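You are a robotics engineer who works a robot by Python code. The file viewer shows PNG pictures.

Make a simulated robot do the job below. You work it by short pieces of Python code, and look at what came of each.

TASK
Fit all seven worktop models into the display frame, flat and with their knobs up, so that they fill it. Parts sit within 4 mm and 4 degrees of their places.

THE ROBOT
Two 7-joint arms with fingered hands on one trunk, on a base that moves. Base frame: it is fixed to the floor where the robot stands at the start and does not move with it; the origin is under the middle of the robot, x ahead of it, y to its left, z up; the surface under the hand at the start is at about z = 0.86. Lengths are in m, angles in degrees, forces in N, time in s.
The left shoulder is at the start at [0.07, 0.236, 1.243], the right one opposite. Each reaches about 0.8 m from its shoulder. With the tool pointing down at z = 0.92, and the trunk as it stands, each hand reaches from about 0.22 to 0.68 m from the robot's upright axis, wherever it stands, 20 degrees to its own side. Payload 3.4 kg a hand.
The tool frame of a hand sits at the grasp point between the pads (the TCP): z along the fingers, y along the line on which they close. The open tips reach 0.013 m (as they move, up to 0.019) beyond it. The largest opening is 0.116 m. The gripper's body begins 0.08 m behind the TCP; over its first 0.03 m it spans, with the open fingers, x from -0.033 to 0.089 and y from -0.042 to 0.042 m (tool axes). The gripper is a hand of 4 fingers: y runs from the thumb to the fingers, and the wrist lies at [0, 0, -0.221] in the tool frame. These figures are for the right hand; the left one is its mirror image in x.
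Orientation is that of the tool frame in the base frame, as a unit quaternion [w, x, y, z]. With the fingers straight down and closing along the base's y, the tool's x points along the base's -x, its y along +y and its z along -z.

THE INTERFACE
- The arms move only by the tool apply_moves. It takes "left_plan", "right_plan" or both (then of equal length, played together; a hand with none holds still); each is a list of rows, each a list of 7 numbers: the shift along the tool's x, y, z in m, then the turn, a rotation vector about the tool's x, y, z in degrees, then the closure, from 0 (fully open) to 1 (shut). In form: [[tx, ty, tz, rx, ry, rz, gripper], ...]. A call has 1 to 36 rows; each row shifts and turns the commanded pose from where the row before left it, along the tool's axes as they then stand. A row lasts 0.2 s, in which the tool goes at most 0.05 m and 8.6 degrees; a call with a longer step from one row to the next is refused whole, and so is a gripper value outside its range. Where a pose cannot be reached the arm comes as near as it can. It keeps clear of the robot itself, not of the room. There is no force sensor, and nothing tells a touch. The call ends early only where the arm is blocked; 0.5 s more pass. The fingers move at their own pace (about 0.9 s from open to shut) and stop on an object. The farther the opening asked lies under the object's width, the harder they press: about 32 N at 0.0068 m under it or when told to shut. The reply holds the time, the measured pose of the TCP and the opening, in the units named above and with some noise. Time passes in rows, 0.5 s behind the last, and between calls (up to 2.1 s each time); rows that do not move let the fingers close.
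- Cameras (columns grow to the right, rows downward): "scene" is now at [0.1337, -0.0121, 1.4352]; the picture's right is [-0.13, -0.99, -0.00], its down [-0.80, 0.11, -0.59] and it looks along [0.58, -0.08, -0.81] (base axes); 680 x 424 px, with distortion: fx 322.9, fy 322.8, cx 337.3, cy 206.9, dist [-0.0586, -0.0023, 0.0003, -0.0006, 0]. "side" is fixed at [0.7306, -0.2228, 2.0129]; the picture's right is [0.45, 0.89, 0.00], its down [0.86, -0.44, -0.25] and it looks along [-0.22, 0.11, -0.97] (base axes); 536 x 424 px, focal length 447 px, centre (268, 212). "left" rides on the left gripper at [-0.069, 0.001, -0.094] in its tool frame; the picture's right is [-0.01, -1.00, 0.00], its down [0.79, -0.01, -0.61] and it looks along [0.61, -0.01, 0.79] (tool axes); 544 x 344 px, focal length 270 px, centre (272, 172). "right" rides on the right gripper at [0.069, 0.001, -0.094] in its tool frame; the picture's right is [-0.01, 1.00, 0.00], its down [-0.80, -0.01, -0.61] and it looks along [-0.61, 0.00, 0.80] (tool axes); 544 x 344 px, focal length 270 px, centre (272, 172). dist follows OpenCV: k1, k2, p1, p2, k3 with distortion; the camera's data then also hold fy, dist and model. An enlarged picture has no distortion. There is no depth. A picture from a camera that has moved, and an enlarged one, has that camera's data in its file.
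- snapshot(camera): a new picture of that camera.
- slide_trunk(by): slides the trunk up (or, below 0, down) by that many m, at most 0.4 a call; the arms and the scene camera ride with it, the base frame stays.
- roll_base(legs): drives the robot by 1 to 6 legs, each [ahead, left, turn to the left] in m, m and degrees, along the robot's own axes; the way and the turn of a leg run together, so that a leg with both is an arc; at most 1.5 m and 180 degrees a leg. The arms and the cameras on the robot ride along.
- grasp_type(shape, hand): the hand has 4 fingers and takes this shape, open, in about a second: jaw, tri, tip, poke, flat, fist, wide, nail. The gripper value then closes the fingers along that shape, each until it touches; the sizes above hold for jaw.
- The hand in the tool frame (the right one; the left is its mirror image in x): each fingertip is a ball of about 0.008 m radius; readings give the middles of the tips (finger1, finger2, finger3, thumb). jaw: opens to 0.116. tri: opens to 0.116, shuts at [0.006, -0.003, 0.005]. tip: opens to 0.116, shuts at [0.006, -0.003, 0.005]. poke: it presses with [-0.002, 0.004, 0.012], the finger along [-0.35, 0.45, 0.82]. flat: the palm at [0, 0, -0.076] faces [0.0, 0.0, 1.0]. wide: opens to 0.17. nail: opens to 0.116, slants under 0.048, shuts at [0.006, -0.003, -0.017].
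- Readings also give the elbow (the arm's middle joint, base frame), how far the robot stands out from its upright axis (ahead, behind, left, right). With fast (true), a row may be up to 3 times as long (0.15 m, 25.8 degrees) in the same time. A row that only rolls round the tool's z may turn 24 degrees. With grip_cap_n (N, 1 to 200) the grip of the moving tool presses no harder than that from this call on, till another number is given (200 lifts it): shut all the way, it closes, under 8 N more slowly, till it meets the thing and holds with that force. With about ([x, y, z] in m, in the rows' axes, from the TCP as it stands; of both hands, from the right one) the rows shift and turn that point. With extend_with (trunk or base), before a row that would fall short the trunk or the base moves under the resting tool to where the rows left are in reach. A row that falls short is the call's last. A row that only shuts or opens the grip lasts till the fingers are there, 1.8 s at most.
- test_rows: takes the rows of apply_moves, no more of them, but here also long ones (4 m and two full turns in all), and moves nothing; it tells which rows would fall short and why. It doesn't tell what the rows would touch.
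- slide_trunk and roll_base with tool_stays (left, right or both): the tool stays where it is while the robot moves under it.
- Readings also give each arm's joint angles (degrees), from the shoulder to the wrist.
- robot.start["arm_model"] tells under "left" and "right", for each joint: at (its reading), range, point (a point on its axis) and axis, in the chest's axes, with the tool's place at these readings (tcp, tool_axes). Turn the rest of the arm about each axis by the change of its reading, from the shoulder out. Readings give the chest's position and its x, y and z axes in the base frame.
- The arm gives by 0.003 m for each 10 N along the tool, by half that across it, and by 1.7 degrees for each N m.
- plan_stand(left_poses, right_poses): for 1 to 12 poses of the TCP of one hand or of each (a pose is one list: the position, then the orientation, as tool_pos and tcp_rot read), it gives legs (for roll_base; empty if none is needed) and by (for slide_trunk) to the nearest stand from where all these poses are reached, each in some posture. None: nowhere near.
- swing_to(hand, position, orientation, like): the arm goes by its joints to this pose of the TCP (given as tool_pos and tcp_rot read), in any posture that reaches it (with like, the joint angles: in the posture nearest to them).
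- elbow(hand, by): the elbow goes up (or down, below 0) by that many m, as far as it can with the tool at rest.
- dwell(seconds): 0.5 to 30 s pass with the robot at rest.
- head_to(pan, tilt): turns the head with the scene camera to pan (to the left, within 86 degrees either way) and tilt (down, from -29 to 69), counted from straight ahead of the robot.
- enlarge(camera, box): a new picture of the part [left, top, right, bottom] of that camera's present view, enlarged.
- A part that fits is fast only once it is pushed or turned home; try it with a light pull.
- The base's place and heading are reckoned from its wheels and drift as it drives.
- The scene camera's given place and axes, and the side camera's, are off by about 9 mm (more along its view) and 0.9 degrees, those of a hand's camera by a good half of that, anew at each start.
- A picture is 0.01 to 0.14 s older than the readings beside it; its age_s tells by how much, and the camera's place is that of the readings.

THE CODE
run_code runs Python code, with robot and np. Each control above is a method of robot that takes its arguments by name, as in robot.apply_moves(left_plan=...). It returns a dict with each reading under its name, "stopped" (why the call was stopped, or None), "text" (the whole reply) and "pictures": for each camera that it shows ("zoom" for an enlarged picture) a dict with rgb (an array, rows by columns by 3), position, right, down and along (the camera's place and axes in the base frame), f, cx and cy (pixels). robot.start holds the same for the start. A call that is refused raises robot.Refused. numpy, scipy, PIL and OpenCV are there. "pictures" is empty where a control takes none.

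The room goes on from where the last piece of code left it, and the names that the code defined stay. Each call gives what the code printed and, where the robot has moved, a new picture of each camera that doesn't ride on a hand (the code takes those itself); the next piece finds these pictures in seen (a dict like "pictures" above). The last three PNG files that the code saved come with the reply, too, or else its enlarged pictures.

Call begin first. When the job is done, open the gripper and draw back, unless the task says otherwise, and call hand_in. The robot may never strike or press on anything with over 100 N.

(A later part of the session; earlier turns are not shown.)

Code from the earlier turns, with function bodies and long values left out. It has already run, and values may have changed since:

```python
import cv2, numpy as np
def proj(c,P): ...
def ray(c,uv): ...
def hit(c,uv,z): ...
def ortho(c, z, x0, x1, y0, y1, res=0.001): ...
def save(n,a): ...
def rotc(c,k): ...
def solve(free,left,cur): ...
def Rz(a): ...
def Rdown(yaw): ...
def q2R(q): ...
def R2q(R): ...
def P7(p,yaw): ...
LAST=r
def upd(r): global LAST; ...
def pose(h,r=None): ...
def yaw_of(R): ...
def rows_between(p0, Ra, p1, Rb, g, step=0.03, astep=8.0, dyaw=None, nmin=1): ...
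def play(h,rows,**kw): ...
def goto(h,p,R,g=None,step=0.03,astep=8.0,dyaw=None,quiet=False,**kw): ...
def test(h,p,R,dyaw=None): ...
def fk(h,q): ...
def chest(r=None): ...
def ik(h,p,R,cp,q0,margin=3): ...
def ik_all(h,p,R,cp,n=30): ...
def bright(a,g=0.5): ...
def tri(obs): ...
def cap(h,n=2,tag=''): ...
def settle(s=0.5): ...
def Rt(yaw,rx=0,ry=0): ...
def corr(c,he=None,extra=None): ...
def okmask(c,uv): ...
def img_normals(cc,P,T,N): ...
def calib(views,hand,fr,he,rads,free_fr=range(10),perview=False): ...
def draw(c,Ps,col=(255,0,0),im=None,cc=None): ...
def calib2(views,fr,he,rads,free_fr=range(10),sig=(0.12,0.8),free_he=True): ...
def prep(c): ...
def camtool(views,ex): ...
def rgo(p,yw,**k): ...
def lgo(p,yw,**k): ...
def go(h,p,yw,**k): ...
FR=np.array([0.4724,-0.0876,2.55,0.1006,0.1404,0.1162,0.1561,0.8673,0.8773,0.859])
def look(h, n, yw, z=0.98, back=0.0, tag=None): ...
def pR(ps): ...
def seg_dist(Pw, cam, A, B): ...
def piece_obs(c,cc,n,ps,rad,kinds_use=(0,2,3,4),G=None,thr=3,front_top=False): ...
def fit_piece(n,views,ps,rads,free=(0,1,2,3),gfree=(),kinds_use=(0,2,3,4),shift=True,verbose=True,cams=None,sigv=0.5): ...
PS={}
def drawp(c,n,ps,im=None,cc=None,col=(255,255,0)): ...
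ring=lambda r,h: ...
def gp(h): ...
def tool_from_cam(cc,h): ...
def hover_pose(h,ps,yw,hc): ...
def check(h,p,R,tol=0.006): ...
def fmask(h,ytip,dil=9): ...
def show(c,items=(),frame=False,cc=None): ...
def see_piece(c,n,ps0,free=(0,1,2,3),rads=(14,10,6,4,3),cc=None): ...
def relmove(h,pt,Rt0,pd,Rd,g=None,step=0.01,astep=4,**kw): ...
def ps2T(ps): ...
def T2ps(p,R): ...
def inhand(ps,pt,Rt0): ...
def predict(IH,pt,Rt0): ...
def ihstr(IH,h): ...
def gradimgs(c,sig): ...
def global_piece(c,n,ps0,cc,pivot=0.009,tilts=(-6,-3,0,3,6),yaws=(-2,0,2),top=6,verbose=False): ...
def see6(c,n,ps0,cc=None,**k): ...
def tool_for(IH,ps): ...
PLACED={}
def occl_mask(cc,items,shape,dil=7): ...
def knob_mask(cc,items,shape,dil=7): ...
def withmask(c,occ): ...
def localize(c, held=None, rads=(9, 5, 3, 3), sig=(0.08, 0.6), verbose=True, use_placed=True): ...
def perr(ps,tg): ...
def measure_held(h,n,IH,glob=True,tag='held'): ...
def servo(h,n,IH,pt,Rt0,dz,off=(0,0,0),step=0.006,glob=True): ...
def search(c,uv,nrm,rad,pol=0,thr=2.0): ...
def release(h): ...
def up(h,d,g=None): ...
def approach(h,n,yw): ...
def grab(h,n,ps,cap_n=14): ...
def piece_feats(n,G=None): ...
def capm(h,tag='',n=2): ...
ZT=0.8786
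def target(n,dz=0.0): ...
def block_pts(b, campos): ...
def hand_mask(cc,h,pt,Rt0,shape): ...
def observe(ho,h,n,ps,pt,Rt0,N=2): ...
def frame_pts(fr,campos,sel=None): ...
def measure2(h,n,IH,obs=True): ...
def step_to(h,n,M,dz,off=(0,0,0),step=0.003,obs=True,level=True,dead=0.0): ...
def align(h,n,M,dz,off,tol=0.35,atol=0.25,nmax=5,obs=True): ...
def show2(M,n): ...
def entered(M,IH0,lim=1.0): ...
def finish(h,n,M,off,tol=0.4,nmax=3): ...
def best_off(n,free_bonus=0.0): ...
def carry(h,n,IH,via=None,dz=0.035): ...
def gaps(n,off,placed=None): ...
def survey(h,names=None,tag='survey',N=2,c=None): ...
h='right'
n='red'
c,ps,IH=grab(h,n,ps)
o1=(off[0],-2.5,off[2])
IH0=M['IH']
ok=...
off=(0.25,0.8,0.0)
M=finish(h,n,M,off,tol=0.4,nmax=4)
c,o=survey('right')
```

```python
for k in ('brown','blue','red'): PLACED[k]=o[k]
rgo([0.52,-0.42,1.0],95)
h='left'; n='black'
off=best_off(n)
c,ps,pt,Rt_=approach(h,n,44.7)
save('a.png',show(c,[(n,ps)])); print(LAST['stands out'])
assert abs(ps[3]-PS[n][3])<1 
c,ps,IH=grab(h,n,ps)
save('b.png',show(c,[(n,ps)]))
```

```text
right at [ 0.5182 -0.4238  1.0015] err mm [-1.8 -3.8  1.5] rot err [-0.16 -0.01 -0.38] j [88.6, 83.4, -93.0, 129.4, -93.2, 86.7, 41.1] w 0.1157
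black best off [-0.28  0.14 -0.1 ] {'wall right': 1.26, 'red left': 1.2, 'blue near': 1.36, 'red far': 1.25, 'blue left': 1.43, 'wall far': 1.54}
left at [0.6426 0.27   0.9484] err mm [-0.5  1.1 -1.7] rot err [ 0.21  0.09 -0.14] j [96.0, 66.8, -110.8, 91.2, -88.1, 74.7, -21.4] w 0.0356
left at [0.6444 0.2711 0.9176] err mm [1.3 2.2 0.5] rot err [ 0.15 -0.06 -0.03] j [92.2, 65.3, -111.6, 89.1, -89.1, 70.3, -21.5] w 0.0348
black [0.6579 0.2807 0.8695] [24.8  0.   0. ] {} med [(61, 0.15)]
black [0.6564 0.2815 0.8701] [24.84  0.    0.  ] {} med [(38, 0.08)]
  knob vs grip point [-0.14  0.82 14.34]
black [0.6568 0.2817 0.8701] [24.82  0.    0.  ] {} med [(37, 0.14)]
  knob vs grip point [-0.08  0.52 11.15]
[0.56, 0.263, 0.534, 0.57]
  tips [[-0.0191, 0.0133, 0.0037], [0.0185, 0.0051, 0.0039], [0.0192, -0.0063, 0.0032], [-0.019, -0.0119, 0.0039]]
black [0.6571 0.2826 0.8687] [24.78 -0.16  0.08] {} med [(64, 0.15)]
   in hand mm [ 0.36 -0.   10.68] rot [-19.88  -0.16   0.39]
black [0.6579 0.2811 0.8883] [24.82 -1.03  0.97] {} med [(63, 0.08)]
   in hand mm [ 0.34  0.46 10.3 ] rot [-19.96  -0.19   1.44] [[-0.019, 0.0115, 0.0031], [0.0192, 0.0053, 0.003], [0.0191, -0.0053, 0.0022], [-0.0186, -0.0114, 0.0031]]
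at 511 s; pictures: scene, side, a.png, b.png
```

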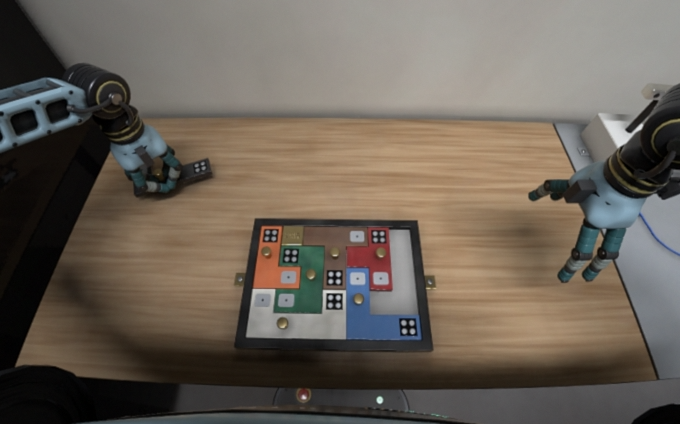

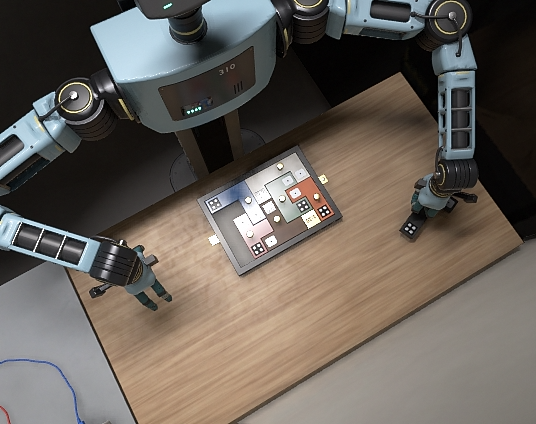

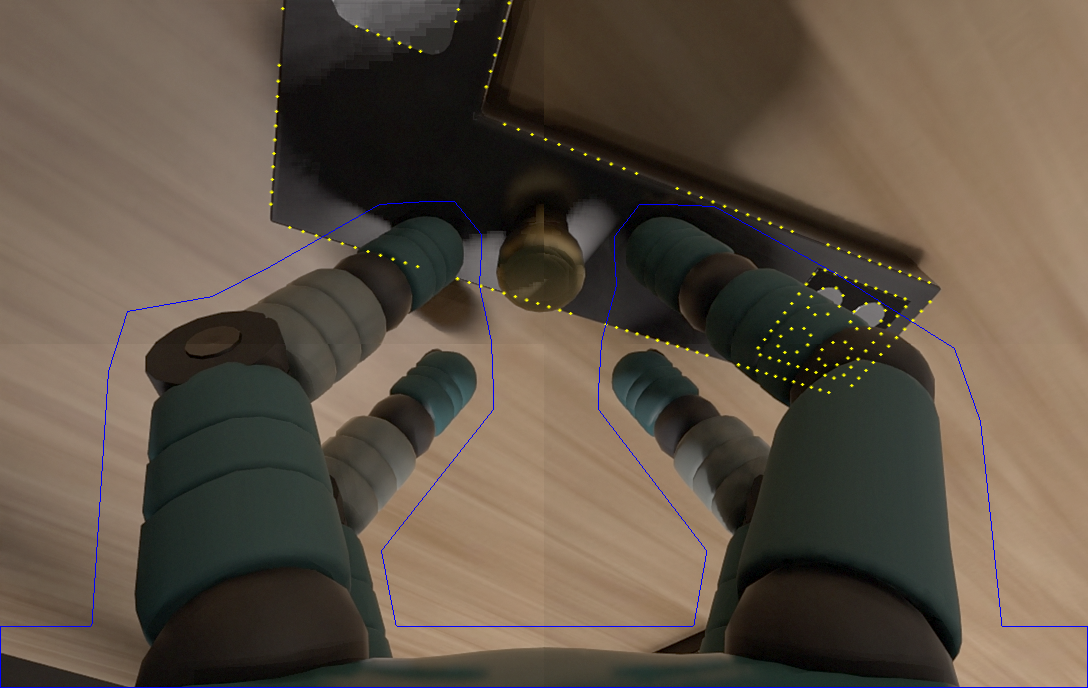

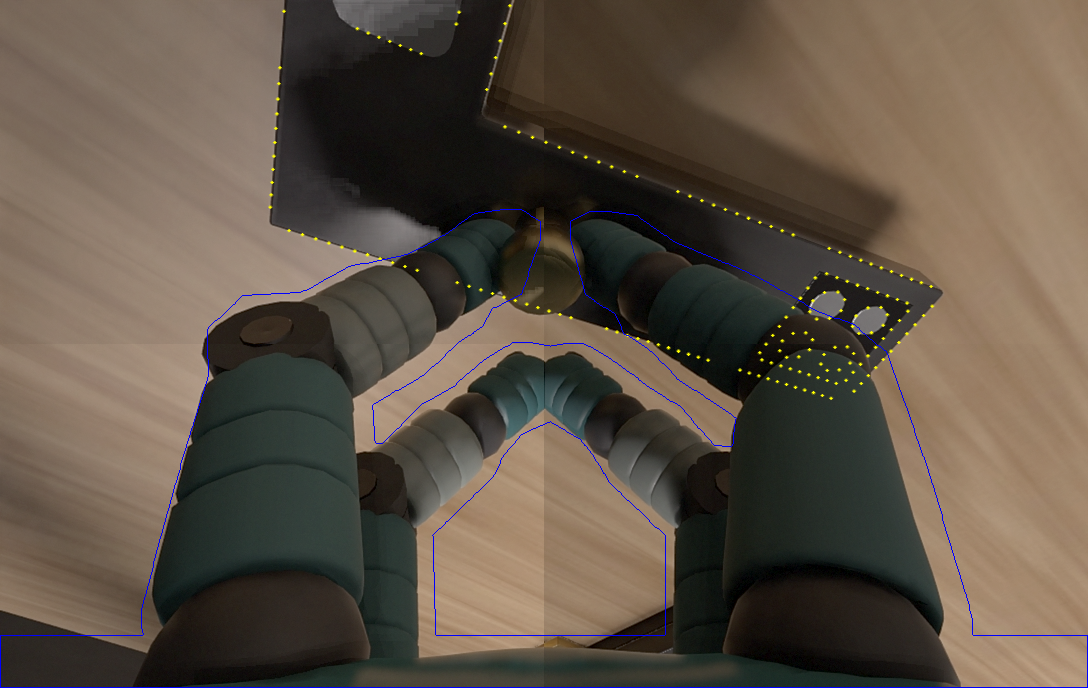

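```python
rgo([0.52,-0.47,1.0],95,ry=-5)
carry(h,n,IH,via=([0.56,0.0],0.7),dz=0.04)
print(test('right',[0.50,-0.38,0.985],Rt(95,0,-10)))
rgo([0.50,-0.38,0.985],95,ry=-10); settle()
M=measure2(h,n,IH)
M=step_to(h,n,M,0.018,off,step=0.005)
M=align(h,n,M,0.0142,off,tol=0.4,atol=0.25,nmax=6)
show2(M,n)
```

```text
right at [ 0.5195 -0.4716  0.9996] err mm [-0.5 -1.6 -0.4] rot err [-0.13 -0.08  0.43] j [87.2, 91.2, -92.1, 123.1, -88.3, 83.6, 25.9] w 0.1157
left at [0.6437 0.2683 0.9646] err mm [-0.3 -0.6 -0.4] rot err [ 0.11  0.04 -0.  ] j [95.9, 67.6, -107.5, 92.2, -88.4, 77.8, -20.9] w 0.008
left at [0.5603 0.0006 0.9654] err mm [0.3 0.6 0.4] rot err [-0.12  0.    0.11] j [98.4, 40.2, -109.0, 115.5, -89.7, 74.9, 76.6] w 0.0078
left at [ 0.4841 -0.2257  0.9644] err mm [-1.4 -1.   1.5] rot err [ 0.2  -0.18 -0.18] j [92.8, -4.9, -102.1, 93.3, -87.1, 78.8, 120.1] w 0.0078
left at [ 0.4861 -0.2249  0.9332] err mm [ 0.6 -0.2  0.3] rot err [-0.08  0.42  0.33] j [89.9, -5.4, -105.2, 91.6, -89.4, 75.9, 119.8] w 0.008
every row is in reach
right fingertips at the last pose, as now bent (base frame): [[0.437, -0.402, 0.977], [0.433, -0.365, 0.983], [0.565, -0.354, 0.984], [0.568, -0.39, 0.977]]
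right at [ 0.5015 -0.3789  0.9856] err mm [1.5 1.1 0.6] rot err [ 0.39  0.07 -0.03] j [83.8, 84.6, -91.6, 132.1, -88.0, 77.7, 41.5] w 0.1157
  own [ 0.34  0.58 39.76  0.95 -1.69 -0.01] JOINT [ 0.46  0.49 39.84  0.89 -0.99  0.29] [(66, 0.22), (101, 0.28)] 
      in hand mm [ 0.26  0.23 10.34] rot [-19.38   0.15   2.45] ex [0.3 2.  1.8] [ 1.  -0.5  0.3] trunk 1.2436
  own [ 1.23 -0.22 18.13 -0.26  0.29 -0.34] JOINT [ 1.24 -0.55 18.12 -0.26  0.29 -0.35] [(59, 0.14), (94, 0.29)] 
      in hand mm [ 0.2   0.36 10.58] rot [-19.36  -0.13   2.15] ex [ 0.  -0.3  0. ] [ 0.9 -0.5  0.1] trunk 1.2436
  own [-1.26  0.47 13.37  0.35 -0.29 -0.27] JOINT [-1.15  0.35 13.59  0.32  0.1  -0.12] [(64, 0.4), (91, 0.35)] 
      in hand mm [ 0.17  0.49 10.58] rot [-19.28  -0.38   2.43] ex [-0.6 -0.3 -0.2] [ 0.8 -0.2  0.3] trunk 1.2436
  own [-0.28 -0.64 13.84 -0.12 -0.59 -0.52] JOINT [ 0.08 -0.77 14.13 -0.27  0.17  0.01] [(62, 0.39), (99, 0.33)] 
      in hand mm [ 0.18  0.4  10.55] rot [-19.36  -0.25   2.23] ex [-0.7  1.6 -0.6] [ 0.8 -0.1  0.4] trunk 1.2436
  own [-1.34  0.6  14.57 -0.16 -1.25 -0.48] JOINT [-1.05  0.46 14.86 -0.27 -0.35  0.01] [(62, 0.46), (96, 0.28)] 
      in hand mm [ 0.17  0.44 10.5 ] rot [-19.37  -0.29   2.2 ] ex [0.1 0.1 0.5] [ 0.9 -0.5  0.2] trunk 1.2436
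  own [-0.3   0.64 13.83 -0.14 -0.86 -0.4 ] JOINT [-0.01  0.41 14.06 -0.27 -0.04  0.08] [(61, 0.26), (102, 0.33)] 
      in hand mm [ 0.19  0.43 10.55] rot [-19.37  -0.25   2.29] ex [-0.4  0.9 -0.4] [ 0.9 -0.4  0.2] trunk 1.2436
at 531 s; pictures: scene, side, a.png, b.png
```

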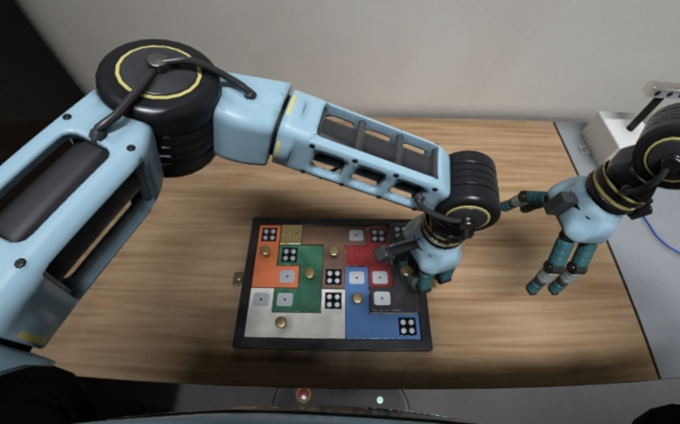

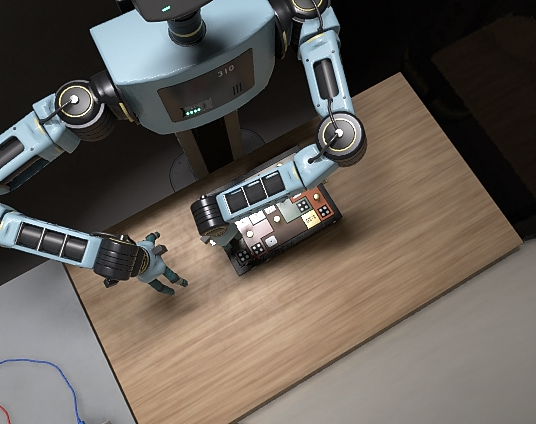

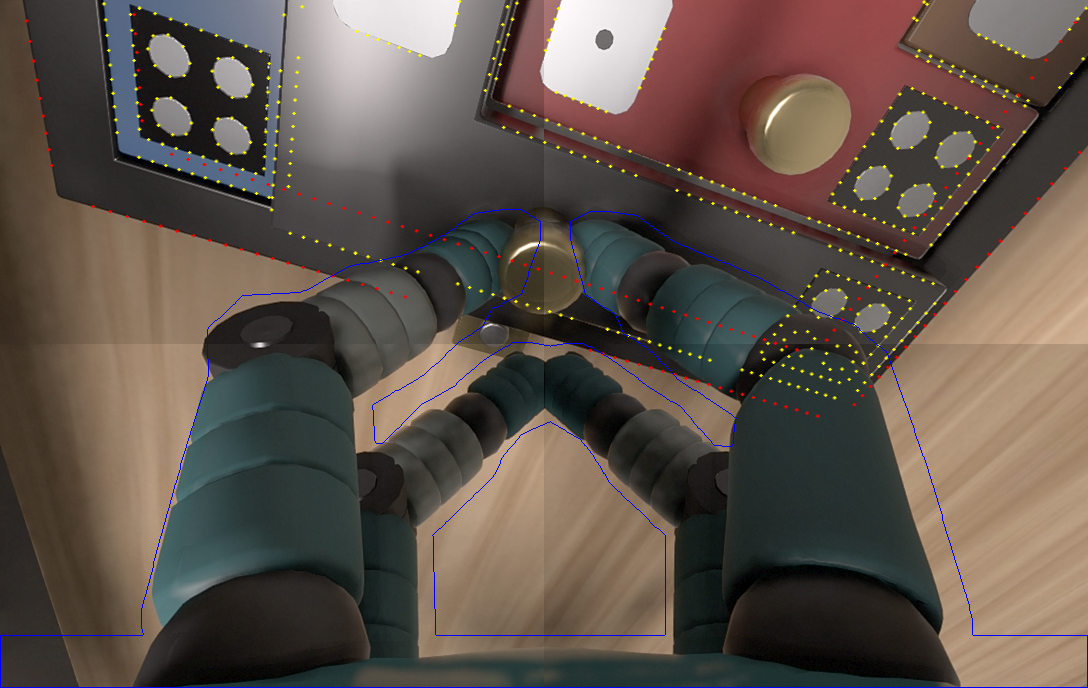

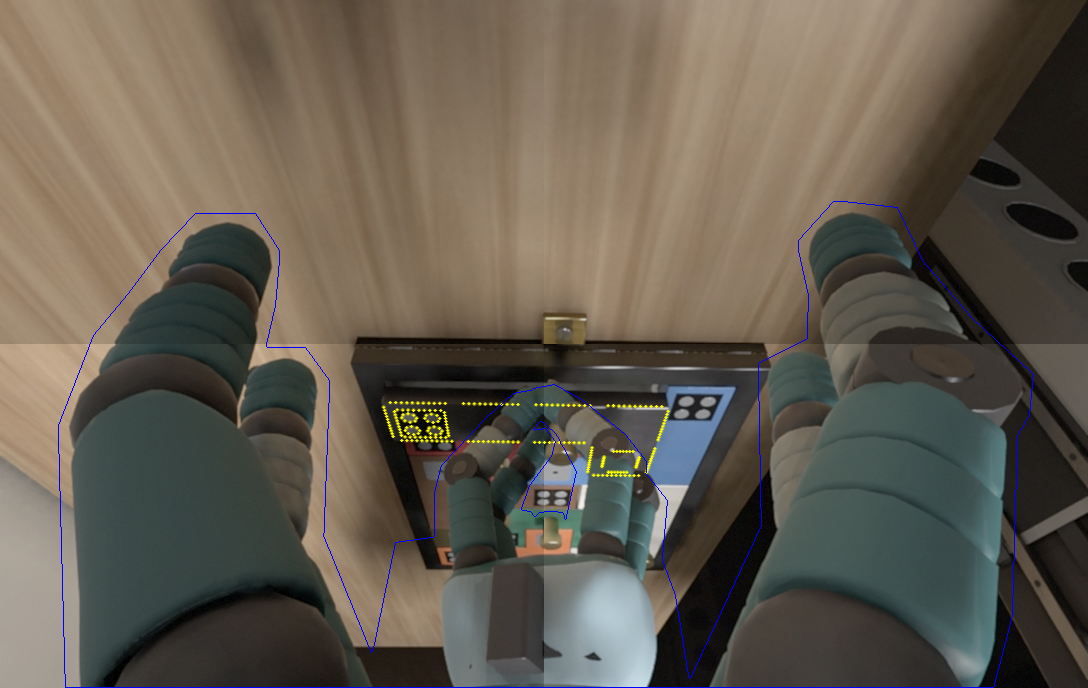

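```python
IH0=M['IH']; o1=(-0.15,0.25,-0.2)
M=step_to(h,n,M,0.0098,o1,step=0.002)
ok=entered(M,IH0)
if ok:
    M=step_to(h,n,M,0.0055,o1,step=0.002); ok=entered(M,IH0)
show2(M,n)
```

```text
own [-1.    0.06  9.77 -0.16 -0.65 -0.4 ] JOINT [-0.69 -0.05 10.04 -0.27  0.01  0.07] [(62, 0.36), (87, 0.28)] 
      in hand mm [ 0.19  0.45 10.58] rot [-19.36  -0.28   2.31] ex [-0.1 -0.4 -0.4] [ 0.8 -0.   0.4] trunk 1.2436
  in-hand change deg 0.03 mm [-0.    0.02  0.03]
  own [-1.    0.72  5.14  0.32 -0.81 -1.02] JOINT [-0.6   0.71  5.42  0.17 -0.1  -0.4 ] [(61, 0.33), (101, 0.21)] 
      in hand mm [ 0.17  0.48 10.54] rot [-19.43  -0.23   2.34] ex [-0.1 -0.7  0.2] [0.9 0.  0.4] trunk 1.2436
  in-hand change deg 0.08 mm [-0.02  0.04 -0.01]
at 534 s; pictures: scene, side, a.png, b.png
```

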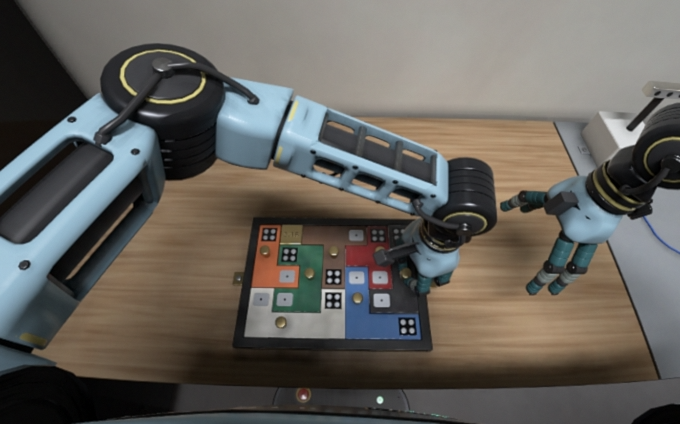

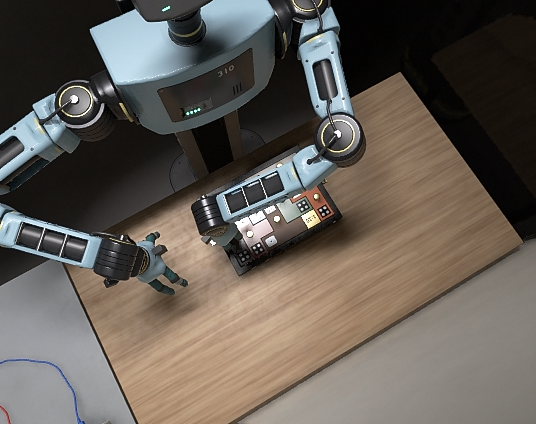

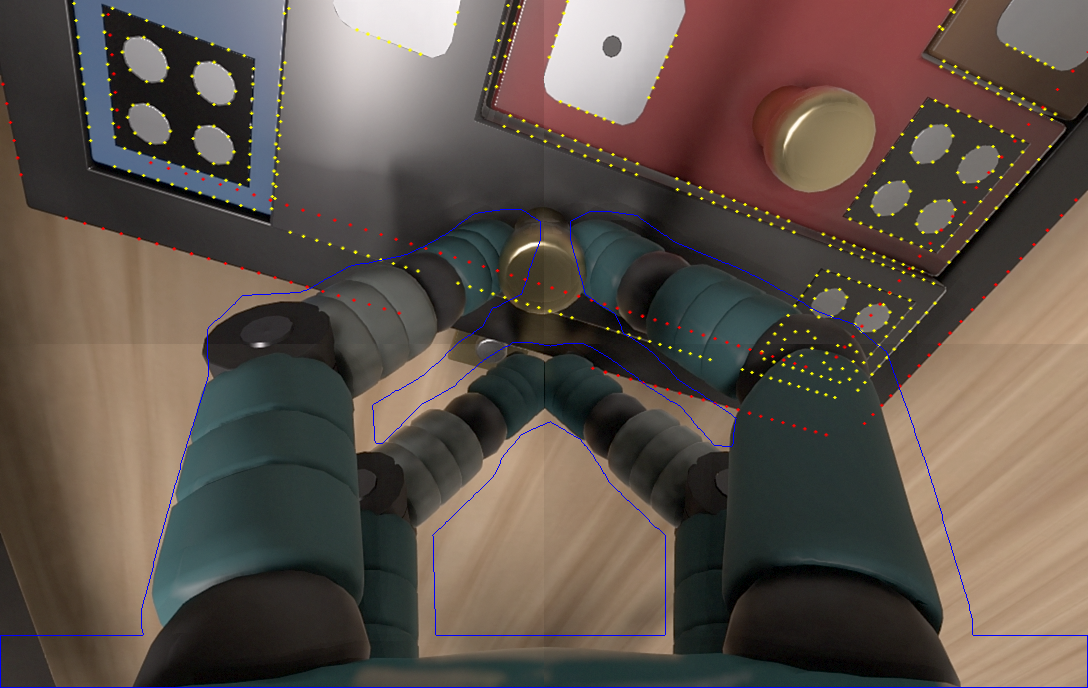

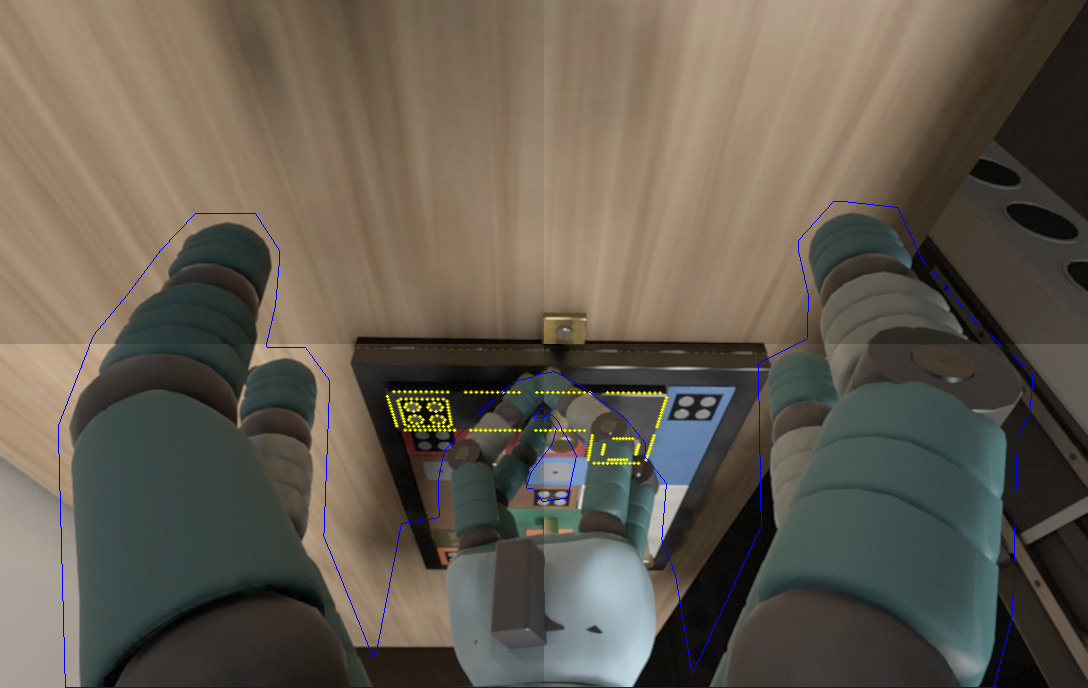

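```python
M=step_to(h,n,M,0.001,off,step=0.002)
assert perr(M['ps'],target(n))[2]<3.0
release(h)
PLACED[n]=np.r_[M['ps'][:2],ZT,M['ps'][3],0,0]
up(h,0.06)
lgo([0.50,-0.05,1.03],90,g=0.0,ry=-22); settle()
cl,ol=survey('left')
save('b.png',bright(cl['rgb'],0.7))
lgo([0.58,0.17,1.06],60)
rgo([0.50,-0.30,1.03],140)
rgo([0.49,-0.09,1.02],182,g=0.0,ry=24); settle()
cr,orr=survey('right')
save('a.png',bright(cr['rgb'],0.7))
for k in PLACED:
    cams=[corr(cl,None,cl['ex']),corr(cr,None,cr['ex'])]
    vs=[withmask(v_,knob_mask(cc_,list(PLACED.items()),v_['rgb'].shape[:2])) for v_,cc_ in zip((cl,cr),cams)]
    p_,_=fit_piece(k,vs,orr[k],[4,3,3],free=range(6),shift=False,cams=cams,verbose=False,kinds_use=(2,3,4))
    print(k,'two views: far,left,up mm; yaw,tilt deg',np.round(perr(p_,target(k)),2),[len(a) for a in fit_piece.rr])
```

```text
own [-1.4  -0.02  2.54  0.01 -0.27  0.3 ] JOINT [-1.01  0.09  2.76 -0.06  0.23  0.58] [(61, 0.25), (72, 0.22)] 
      in hand mm [-0.58  1.25  8.79] rot [-19.18   0.15   2.12] ex [-0.3 -0.5 -0.1] [0.8 0.  0.4] trunk 1.2436
open 0.0348 [[-0.019, 0.0239, 0.0037], [0.0193, 0.024, 0.0042], [0.0186, -0.0296, 0.0046], [-0.0179, -0.0239, 0.0046]]
left at [ 0.4855 -0.2257  0.9529] err mm [-0.6 -0.3 -2.2] rot err [0.03 0.25 0.  ] j [91.5, -5.8, -103.0, 91.4, -87.3, 78.7, 118.4] w 0.0338
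left at [ 0.5007 -0.0502  1.0318] err mm [ 0.7 -0.2  1.8] rot err [-0.4   0.25 -0.03] j [103.8, 15.9, -102.5, 112.1, -79.1, 98.8, 93.8] w 0.1159
  loc [-0.04  0.03 -0.   -0.49 -0.68  0.35] {'frame': [0, 73, 0, 13, 0, 7, 0, 35]} med 0.11 sd [0.33 0.33 0.15]
   white [34 27 19] med 0.52 vs place [-0.62 -0.16 -0.13]  free z: [-1.02 -0.08 -1.14 -0.06]
   green [34 28 25] med 0.3 vs place [-0.3  -0.13 -0.43]  free z: [-0.31 -0.1  -0.52 -0.44]
   orange [36 28 32] med 0.13 vs place [-0.47  0.3   0.45]  free z: [-0.43  0.37 -0.44  0.46]
   brown [34 28 26] med 0.21 vs place [ 0.21  0.42 -0.14]  free z: [ 0.22  0.33 -0.29 -0.14]
   blue [25 28 30] med 0.16 vs place [-0.49  0.74 -0.01]  free z: [-0.63  0.47 -0.46 -0.01]
   red [36 28 32] med 0.12 vs place [ 0.11  0.61 -0.28]  free z: [ 0.14  0.47 -0.26 -0.28]
   black [34 28 32] med 0.13 vs place [-0.49 -0.29  0.03]  free z: [-0.48 -0.49 -0.33  0.03]
left at [0.5792 0.1719 1.0582] err mm [-0.8  1.9 -1.8] rot err [-0.2  -0.11  0.1 ] j [105.7, 70.4, -101.2, 116.1, -83.8, 90.6, 15.5] w 0.1159
right at [ 0.4983 -0.2998  1.0307] err mm [-1.7  0.2  0.7] rot err [-0.37 -0.35  0.01] j [95.2, 62.0, -93.7, 135.1, -88.2, 89.1, 22.8] w 0.1157
right at [ 0.4908 -0.0895  1.02  ] err mm [0.8 0.5 0. ] rot err [ 0.2  0.1 -0.2] j [98.4, 11.6, -98.7, 127.0, -109.8, 89.0, 24.8] w 0.1157
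  loc [-0.01  0.01  0.05 -0.04  0.56 -1.02] {'frame': [0, 75, 0, 43, 0, 15, 0, 16]} med 0.14 sd [0.28 0.35 0.1 ]
   white [34  2 30] med 0.24 vs place [-0.62 -0.27  0.08]  free z: [-0.91 -0.24 -0.83  0.06]
   green [36 28 32] med 0.15 vs place [-0.5  -0.23 -0.52]  free z: [-0.53 -0.16 -0.2  -0.52]
   orange [36 28 32] med 0.27 vs place [-0.56  0.17  0.47]  free z: [-0.55  0.38 -0.46  0.47]
   brown [26 28 25] med 0.26 vs place [ 0.13  0.23 -0.16]  free z: [ 0.13  0.22 -0.18 -0.14]
   blue [14 28  8] med 0.3 vs place [-0.67  0.5   0.07]  free z: [-0.78  0.42 -0.32  0.08]
   red [36 28 32] med 0.21 vs place [ 0.08  0.33 -0.23]  free z: [ 0.14  0.16 -0.58 -0.24]
   black [36 28 32] med 0.21 vs place [-0.55 -0.56  0.05]  free z: [-0.55 -0.52  0.09  0.05]
white two views: far,left,up mm; yaw,tilt deg [-0.9  -0.13 -2.56 -0.08  0.13 -2.39] [81, 66]
green two views: far,left,up mm; yaw,tilt deg [-0.41 -0.11 -0.56 -0.44  0.3   0.22] [87, 96]
orange two views: far,left,up mm; yaw,tilt deg [-0.48  0.35 -0.47  0.46 -0.27 -0.13] [96, 96]
brown two views: far,left,up mm; yaw,tilt deg [ 0.16  0.25 -0.86 -0.14 -1.34  0.5 ] [87, 81]
blue two views: far,left,up mm; yaw,tilt deg [-0.75  0.34 -0.6   0.    0.18  0.4 ] [83, 51]
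red two views: far,left,up mm; yaw,tilt deg [ 0.14  0.17 -0.73 -0.19 -0.36 -0.17] [96, 96]
black two views: far,left,up mm; yaw,tilt deg [-0.52 -0.65 -0.15  0.11 -0.68  0.02] [96, 96]
at 551 s; pictures: scene, side, b.png, a.png
```

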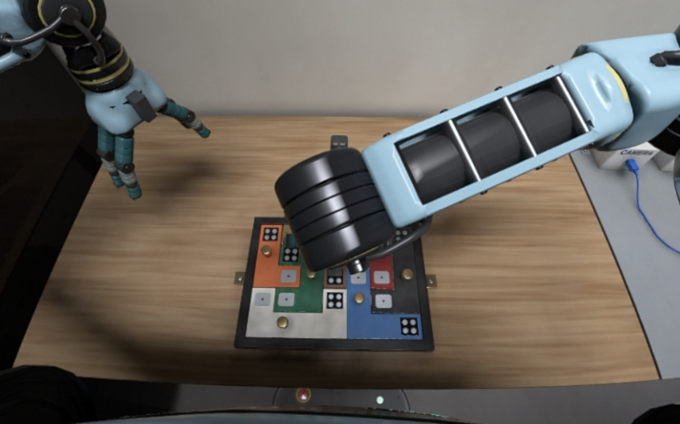

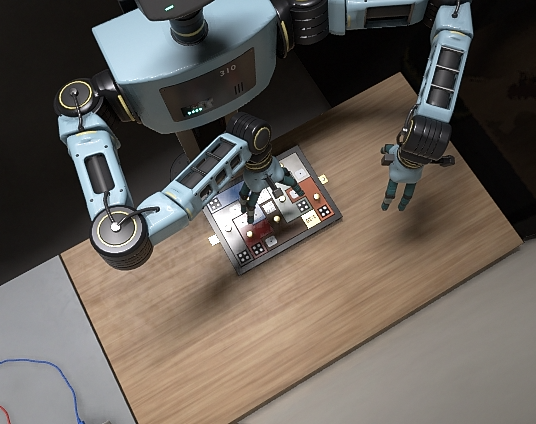

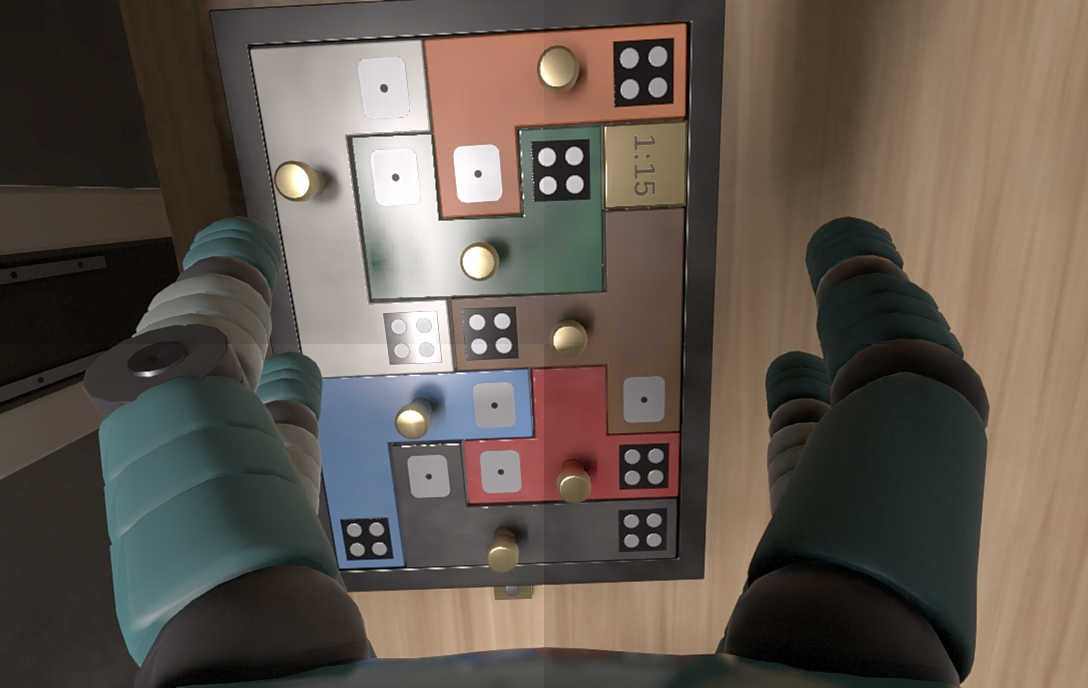

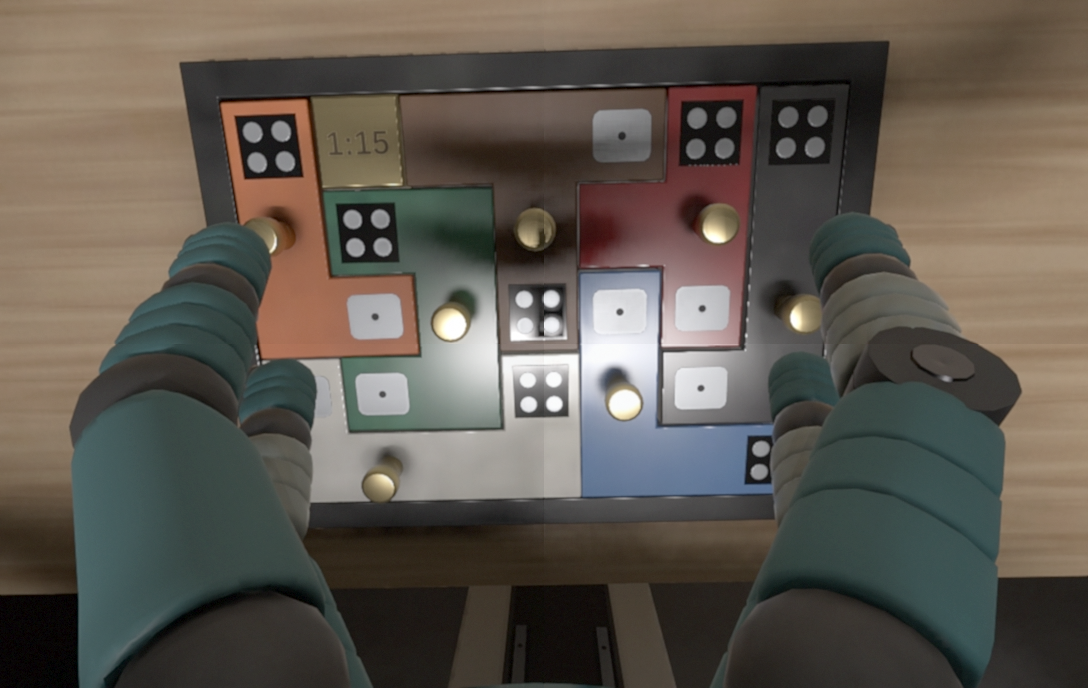

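```python
rgo([0.50,-0.30,1.03],120)
rgo([0.47,-0.37,0.96],90,ry=-12); settle()
cc=corr(cap('right',n=2,tag='end')); u=proj(cc,np.array([FR[0],FR[1],ZT]))/2
z=robot.enlarge(camera='right',box=[int(u[0])-120,max(0,int(u[1])-85),int(u[0])+120,max(0,int(u[1])-85)+152])['pictures']['zoom']
save('a.png',cv2.resize(bright(z['rgb'],0.7)[::-1,::-1],None,fx=2,fy=2,interpolation=cv2.INTER_CUBIC))
rgo([0.54,-0.42,1.10],90)
lgo([0.58,0.19,1.10],45)
settle(2)
z=robot.enlarge(camera='scene',box=[220,208,450,358])['pictures']['zoom']
save('b.png',cv2.resize(bright(z['rgb'],0.75),None,fx=1.6,fy=1.6,interpolation=cv2.INTER_CUBIC))
print(LAST['left_gripper_width'],LAST['right_gripper_width'],LAST['stands out'])
```

```text
right at [ 0.5003 -0.304   1.0298] err mm [ 0.3 -4.  -0.2] rot err [ 0.04 -0.16 -0.  ] j [96.9, 62.9, -94.0, 134.6, -86.6, 89.2, 41.2] w 0.1157
right at [ 0.4704 -0.3687  0.9594] err mm [ 0.4  1.3 -0.6] rot err [-0.23  0.25 -0.06] j [85.7, 89.2, -99.6, 138.6, -92.5, 72.1, 48.1] w 0.1157
right at [ 0.5392 -0.4192  1.1002] err mm [-0.8  0.8  0.2] rot err [ 0.24 -0.08 -0.16] j [99.6, 77.8, -84.3, 122.5, -80.1, 101.2, 45.7] w 0.1157
left at [0.581  0.1903 1.1015] err mm [1.  0.3 1.5] rot err [-0.27 -0.24  0.03] j [111.3, 71.5, -98.9, 113.2, -79.4, 97.3, -2.9] w 0.1159
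0.1159 0.1157 [0.497, 0.263, 0.553, 0.563]
at 561 s; pictures: scene, side, a.png, b.png
```

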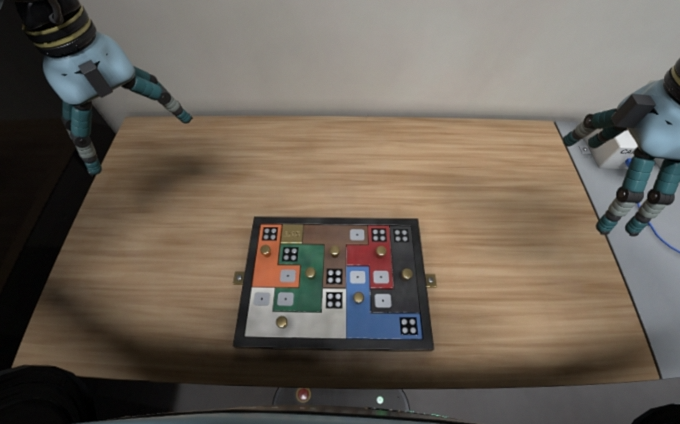

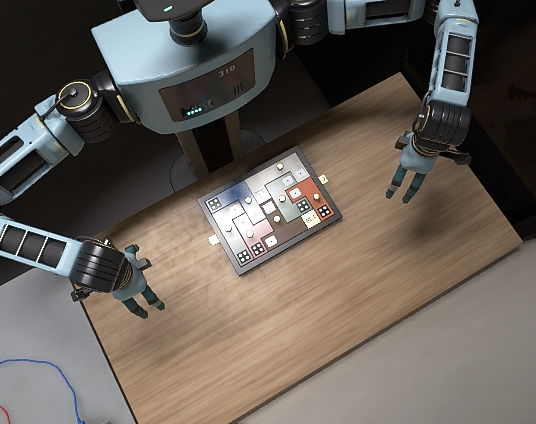

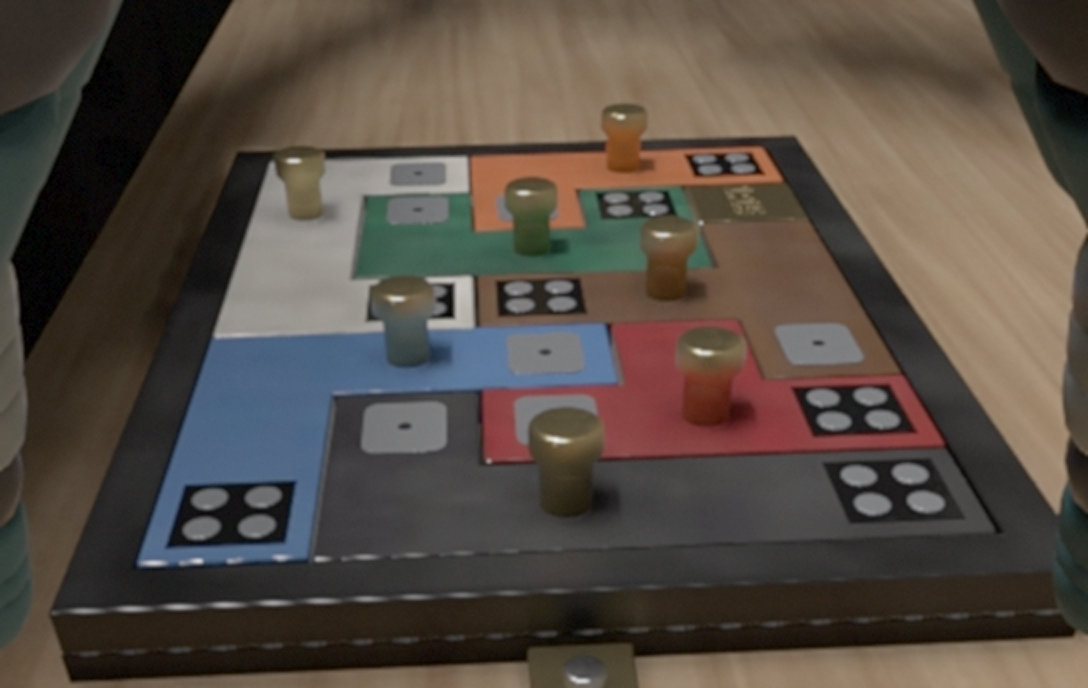

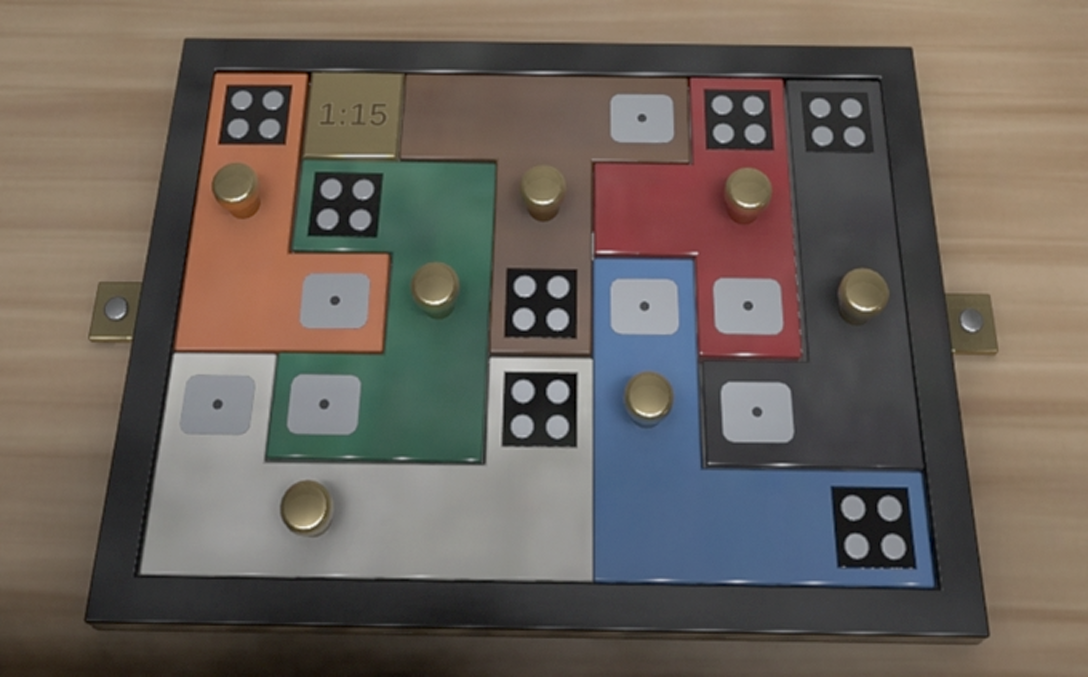

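Request:
hand_in()

```text
Handed in.
```

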